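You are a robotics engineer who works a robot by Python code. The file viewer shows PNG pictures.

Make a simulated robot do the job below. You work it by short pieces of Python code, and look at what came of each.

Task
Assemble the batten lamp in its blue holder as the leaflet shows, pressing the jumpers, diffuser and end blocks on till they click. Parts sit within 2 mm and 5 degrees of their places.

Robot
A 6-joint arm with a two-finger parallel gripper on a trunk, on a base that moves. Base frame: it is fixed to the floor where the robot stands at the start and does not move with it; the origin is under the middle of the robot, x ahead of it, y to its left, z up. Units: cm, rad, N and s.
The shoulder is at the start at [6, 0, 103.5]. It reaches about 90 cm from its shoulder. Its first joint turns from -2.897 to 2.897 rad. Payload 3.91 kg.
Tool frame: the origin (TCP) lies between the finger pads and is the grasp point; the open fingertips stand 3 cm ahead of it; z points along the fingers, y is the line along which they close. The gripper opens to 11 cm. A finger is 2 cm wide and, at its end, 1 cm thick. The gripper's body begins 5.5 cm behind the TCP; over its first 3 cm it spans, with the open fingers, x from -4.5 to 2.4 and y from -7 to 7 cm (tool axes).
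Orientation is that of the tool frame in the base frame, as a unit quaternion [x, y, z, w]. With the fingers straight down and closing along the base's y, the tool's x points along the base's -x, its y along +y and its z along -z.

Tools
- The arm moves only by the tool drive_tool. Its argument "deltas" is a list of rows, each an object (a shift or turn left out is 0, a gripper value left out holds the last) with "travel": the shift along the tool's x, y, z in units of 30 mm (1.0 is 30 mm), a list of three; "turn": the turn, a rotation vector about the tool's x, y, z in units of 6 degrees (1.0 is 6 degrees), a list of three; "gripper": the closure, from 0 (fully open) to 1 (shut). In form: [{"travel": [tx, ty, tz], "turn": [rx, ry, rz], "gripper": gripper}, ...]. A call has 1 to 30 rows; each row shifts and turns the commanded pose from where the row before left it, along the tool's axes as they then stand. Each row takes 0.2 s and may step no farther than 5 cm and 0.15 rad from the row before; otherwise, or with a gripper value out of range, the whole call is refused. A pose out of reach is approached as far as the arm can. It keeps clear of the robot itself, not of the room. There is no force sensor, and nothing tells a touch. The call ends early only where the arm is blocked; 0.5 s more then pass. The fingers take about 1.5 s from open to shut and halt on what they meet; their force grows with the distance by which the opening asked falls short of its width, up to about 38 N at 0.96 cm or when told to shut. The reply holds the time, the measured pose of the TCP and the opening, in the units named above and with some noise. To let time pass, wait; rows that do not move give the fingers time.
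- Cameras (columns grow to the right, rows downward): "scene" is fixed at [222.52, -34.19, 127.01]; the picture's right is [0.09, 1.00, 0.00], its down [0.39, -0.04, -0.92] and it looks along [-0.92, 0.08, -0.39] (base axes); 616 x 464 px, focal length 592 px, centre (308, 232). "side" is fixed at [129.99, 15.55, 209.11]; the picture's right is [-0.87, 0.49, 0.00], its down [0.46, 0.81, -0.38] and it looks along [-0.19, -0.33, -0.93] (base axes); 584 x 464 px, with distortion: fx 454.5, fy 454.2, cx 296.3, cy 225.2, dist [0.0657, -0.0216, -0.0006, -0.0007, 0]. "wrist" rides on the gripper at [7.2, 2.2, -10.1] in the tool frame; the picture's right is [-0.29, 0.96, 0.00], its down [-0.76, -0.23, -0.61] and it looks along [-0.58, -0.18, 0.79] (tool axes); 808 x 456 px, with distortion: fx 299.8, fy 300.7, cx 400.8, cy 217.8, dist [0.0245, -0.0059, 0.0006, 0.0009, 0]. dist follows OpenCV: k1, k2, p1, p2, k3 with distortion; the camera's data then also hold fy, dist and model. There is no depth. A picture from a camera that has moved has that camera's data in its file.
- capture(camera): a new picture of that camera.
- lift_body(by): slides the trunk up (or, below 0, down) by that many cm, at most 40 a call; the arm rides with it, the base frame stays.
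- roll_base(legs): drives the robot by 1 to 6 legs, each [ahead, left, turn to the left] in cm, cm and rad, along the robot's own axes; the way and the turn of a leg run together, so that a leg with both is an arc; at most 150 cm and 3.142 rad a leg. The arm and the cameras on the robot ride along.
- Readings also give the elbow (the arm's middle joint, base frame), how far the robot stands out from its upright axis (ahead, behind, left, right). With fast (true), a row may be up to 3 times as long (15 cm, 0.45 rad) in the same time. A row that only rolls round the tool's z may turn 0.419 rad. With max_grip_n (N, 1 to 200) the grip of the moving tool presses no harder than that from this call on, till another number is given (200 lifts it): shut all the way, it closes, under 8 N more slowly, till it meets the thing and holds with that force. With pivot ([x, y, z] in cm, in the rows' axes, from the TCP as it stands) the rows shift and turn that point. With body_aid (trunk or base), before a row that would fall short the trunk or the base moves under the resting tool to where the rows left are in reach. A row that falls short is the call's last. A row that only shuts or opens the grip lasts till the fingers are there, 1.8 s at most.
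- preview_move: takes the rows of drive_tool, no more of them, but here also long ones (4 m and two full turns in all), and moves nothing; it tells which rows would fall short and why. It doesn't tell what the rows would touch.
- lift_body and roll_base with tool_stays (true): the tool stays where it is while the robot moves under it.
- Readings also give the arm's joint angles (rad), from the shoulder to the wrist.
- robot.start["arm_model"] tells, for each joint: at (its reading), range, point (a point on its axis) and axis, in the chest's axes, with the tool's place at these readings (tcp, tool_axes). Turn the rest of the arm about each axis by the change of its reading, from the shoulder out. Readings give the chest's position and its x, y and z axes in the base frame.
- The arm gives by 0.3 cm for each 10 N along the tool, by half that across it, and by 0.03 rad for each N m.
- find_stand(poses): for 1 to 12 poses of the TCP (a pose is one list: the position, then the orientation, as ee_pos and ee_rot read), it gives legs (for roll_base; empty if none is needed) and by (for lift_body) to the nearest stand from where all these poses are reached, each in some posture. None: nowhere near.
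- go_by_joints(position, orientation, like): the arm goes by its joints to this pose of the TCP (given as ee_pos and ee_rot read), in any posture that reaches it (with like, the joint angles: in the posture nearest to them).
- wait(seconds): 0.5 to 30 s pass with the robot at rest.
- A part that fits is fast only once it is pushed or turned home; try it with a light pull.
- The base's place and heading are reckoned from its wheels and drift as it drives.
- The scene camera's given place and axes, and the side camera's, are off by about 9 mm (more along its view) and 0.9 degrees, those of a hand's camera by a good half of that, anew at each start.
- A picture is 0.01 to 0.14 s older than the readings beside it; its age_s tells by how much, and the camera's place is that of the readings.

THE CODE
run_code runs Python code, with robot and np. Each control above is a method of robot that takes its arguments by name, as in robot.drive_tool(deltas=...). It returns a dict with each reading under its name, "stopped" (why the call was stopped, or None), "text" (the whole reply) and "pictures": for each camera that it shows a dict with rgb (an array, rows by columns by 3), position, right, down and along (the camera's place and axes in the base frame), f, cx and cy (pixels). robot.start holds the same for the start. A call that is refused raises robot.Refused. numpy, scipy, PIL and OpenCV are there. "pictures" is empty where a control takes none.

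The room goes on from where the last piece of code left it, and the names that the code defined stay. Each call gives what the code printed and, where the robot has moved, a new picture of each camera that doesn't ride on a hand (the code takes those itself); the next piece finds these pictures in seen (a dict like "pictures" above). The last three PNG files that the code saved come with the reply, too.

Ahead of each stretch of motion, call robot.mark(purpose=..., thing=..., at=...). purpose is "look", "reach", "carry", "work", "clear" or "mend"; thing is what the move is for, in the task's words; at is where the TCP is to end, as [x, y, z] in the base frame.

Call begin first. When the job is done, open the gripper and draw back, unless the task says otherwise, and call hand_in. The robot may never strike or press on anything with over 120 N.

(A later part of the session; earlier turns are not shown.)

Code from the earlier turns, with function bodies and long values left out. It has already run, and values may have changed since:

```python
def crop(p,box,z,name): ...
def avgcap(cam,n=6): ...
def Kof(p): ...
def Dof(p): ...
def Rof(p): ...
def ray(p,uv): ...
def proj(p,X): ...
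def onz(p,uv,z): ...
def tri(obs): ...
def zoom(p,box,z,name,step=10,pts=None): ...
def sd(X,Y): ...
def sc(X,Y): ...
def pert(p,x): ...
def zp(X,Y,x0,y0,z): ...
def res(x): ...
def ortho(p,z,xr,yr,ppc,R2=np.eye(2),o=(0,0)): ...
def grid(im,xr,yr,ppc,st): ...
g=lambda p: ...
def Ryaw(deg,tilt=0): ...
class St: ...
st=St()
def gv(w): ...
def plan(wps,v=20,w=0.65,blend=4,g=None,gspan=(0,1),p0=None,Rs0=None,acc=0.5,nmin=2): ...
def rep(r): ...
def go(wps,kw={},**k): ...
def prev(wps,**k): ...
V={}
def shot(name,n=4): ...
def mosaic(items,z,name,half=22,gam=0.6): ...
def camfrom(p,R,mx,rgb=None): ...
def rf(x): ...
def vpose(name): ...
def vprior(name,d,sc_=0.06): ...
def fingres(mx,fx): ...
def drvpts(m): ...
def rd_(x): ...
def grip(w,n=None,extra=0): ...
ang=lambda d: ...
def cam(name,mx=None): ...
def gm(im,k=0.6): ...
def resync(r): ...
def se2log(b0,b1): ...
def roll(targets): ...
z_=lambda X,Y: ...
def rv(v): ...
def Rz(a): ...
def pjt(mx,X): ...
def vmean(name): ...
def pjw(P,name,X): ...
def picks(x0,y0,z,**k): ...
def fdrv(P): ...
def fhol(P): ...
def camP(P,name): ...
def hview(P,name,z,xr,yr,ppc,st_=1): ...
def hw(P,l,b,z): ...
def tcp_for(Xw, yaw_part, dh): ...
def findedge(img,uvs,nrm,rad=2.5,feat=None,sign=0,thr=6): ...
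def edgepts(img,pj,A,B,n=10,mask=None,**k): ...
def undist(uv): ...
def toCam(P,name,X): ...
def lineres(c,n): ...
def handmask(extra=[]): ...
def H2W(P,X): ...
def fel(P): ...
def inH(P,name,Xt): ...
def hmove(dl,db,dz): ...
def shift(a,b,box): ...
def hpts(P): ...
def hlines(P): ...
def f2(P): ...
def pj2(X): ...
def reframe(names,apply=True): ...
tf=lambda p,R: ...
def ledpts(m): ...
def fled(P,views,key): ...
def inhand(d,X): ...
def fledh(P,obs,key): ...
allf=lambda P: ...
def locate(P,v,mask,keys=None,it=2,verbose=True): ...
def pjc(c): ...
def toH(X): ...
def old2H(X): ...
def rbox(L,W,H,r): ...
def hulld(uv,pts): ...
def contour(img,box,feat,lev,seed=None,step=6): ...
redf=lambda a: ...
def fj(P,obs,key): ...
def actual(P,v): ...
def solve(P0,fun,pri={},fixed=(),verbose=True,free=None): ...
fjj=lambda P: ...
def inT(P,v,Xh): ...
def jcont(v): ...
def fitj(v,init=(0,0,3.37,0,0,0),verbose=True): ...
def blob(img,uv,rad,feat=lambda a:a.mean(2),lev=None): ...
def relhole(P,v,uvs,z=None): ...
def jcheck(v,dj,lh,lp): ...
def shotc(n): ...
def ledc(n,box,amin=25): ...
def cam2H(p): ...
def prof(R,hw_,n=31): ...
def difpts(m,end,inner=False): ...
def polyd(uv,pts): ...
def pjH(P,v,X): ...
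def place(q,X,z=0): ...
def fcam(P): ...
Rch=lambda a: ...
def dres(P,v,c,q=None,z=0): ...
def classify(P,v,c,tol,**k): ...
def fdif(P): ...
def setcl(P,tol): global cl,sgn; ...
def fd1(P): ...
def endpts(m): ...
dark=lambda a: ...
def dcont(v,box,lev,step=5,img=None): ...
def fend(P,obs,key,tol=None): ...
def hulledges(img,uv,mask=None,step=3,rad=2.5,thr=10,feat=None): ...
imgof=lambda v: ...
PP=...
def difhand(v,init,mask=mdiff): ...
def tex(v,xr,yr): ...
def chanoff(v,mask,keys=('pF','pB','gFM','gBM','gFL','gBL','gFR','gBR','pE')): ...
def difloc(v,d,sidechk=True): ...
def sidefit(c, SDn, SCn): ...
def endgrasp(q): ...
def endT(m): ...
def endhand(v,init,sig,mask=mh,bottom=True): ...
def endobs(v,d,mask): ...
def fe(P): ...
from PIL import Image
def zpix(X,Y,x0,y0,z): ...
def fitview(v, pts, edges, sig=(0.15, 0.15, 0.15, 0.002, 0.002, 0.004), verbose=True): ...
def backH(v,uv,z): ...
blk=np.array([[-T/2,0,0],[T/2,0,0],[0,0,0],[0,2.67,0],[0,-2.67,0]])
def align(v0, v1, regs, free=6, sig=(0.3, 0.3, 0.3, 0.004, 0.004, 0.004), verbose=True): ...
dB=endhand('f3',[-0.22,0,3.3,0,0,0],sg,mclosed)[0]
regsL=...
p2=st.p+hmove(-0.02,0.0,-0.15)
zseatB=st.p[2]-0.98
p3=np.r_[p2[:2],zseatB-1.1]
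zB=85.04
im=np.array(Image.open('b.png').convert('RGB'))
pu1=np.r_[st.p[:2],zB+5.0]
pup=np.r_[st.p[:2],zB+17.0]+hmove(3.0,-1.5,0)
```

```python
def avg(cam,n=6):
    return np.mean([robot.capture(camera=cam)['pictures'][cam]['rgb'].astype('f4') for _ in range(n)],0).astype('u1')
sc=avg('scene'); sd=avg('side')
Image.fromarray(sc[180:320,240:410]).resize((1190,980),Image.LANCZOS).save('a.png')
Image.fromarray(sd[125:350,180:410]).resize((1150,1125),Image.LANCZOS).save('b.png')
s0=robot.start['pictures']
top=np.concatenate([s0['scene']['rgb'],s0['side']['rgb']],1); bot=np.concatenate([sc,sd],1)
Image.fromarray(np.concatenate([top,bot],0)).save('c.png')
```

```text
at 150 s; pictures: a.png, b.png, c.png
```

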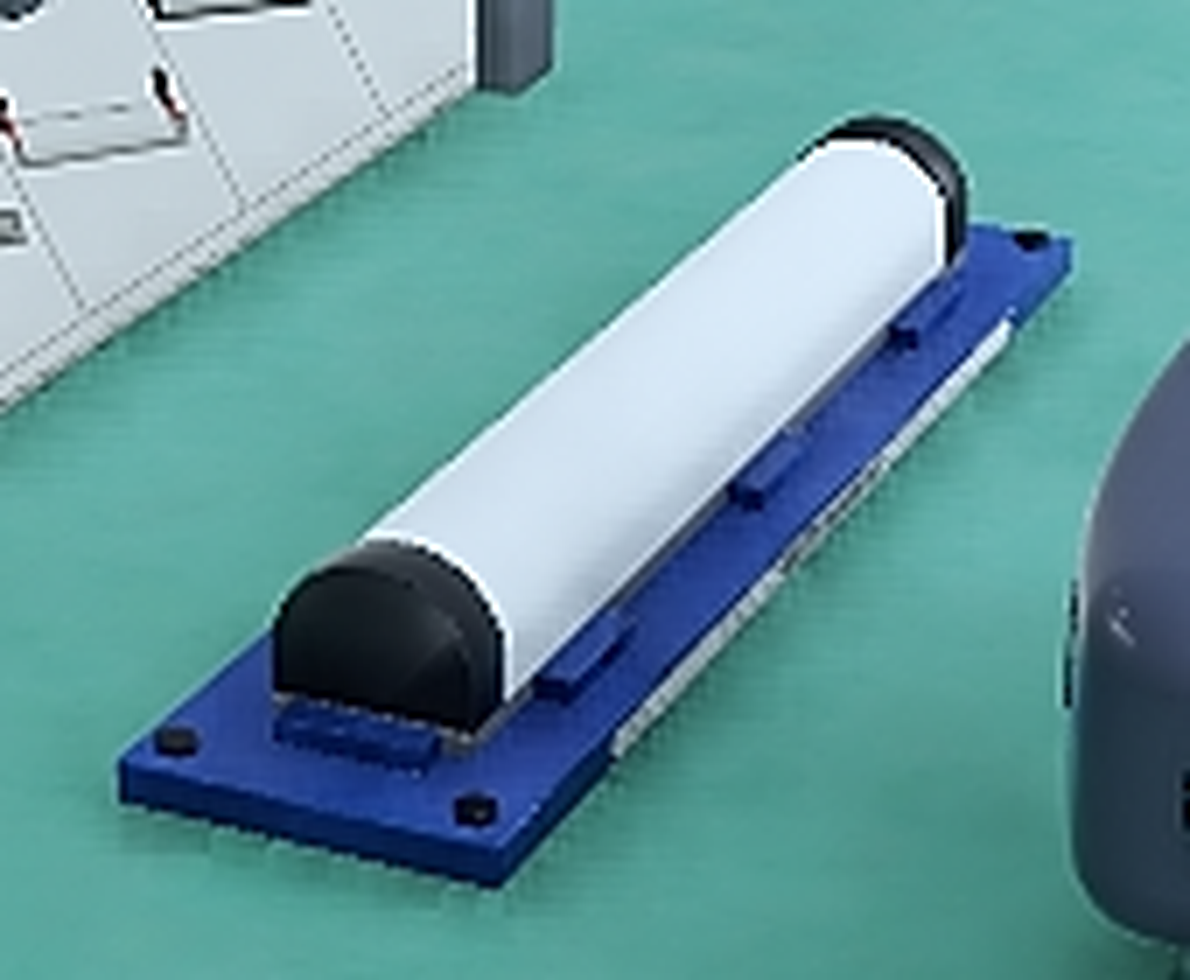

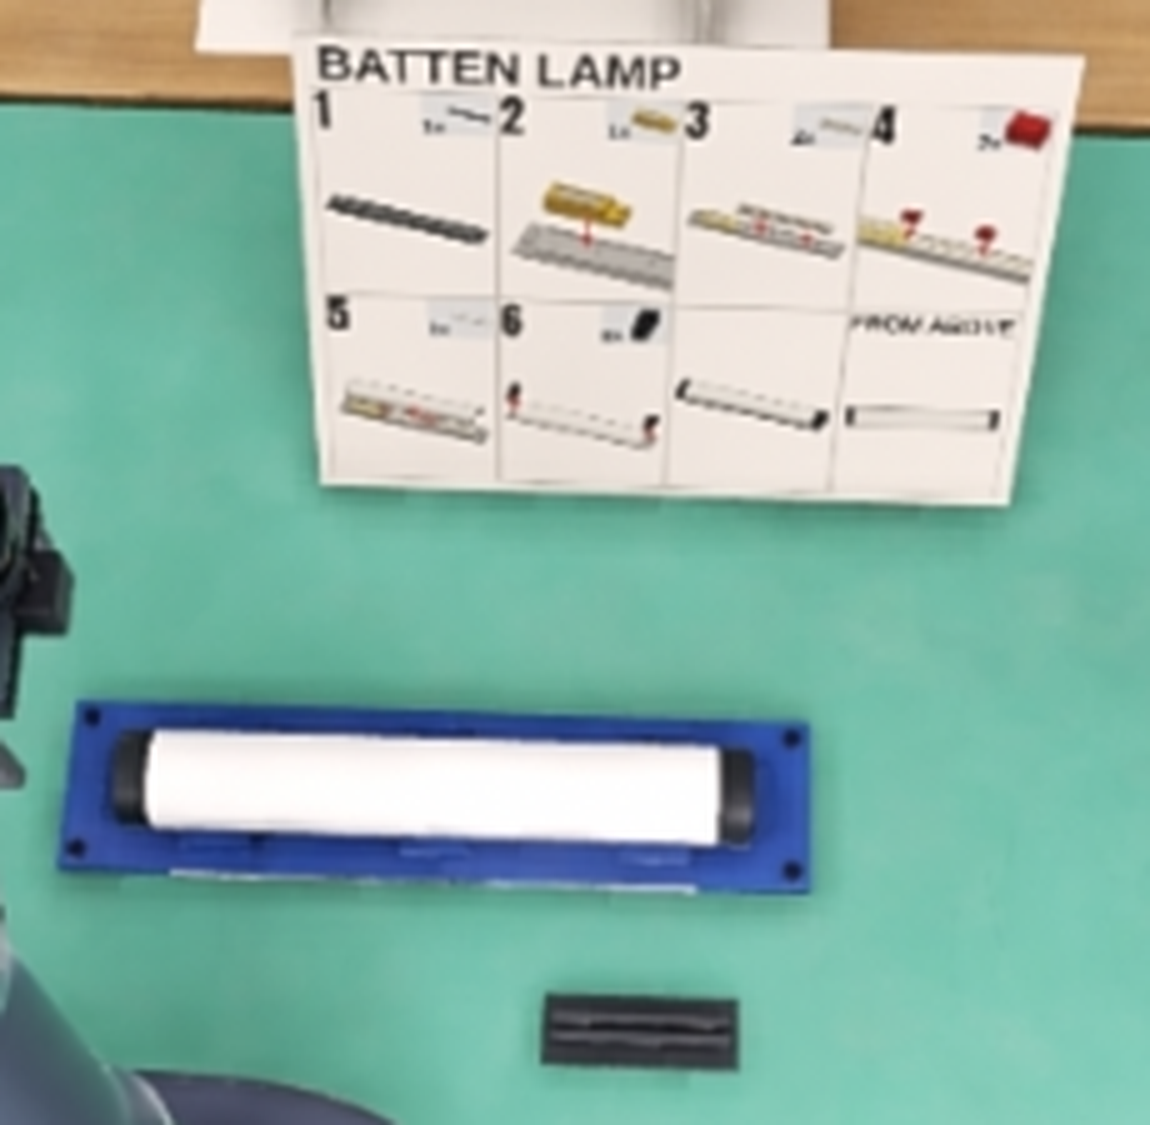

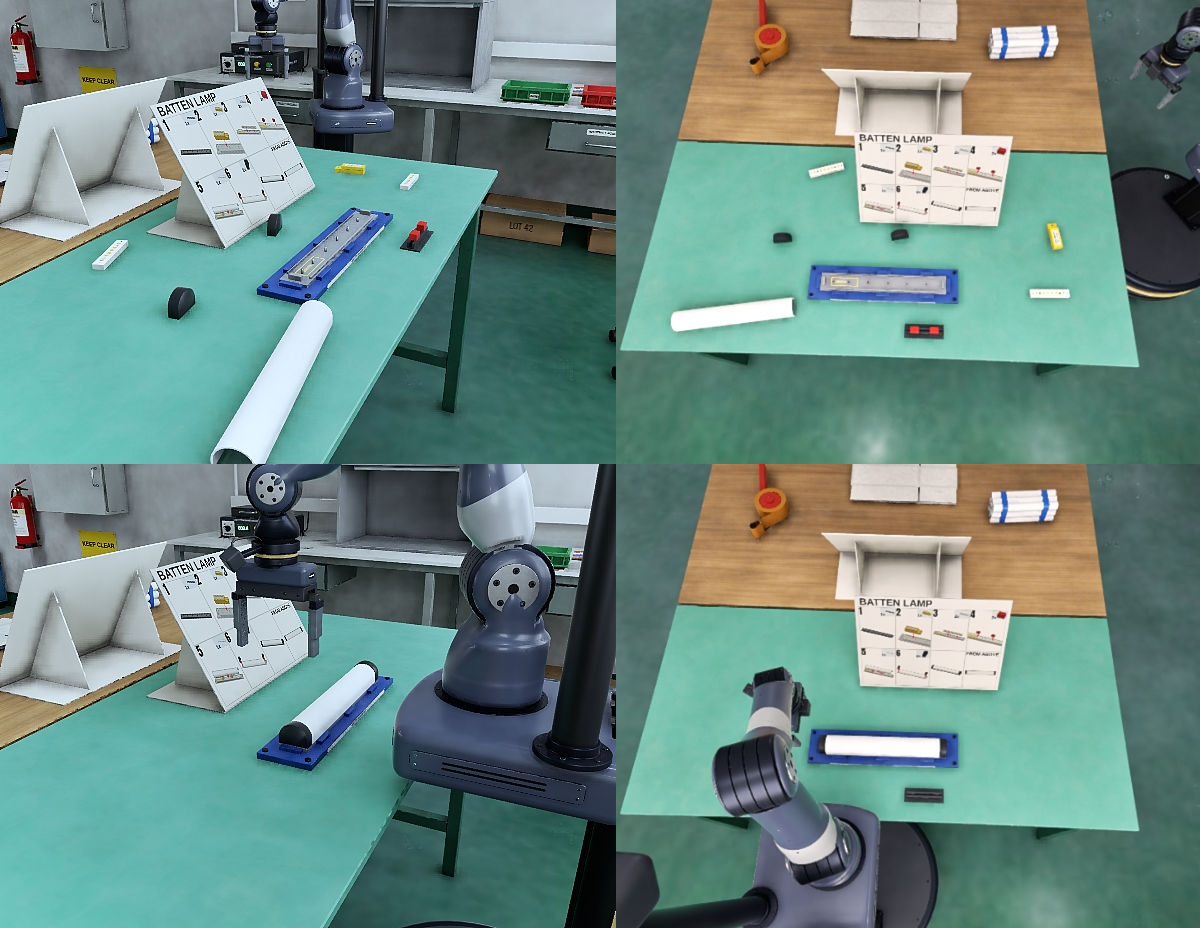

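Request:
hand_in()

```text
Handed in.
```

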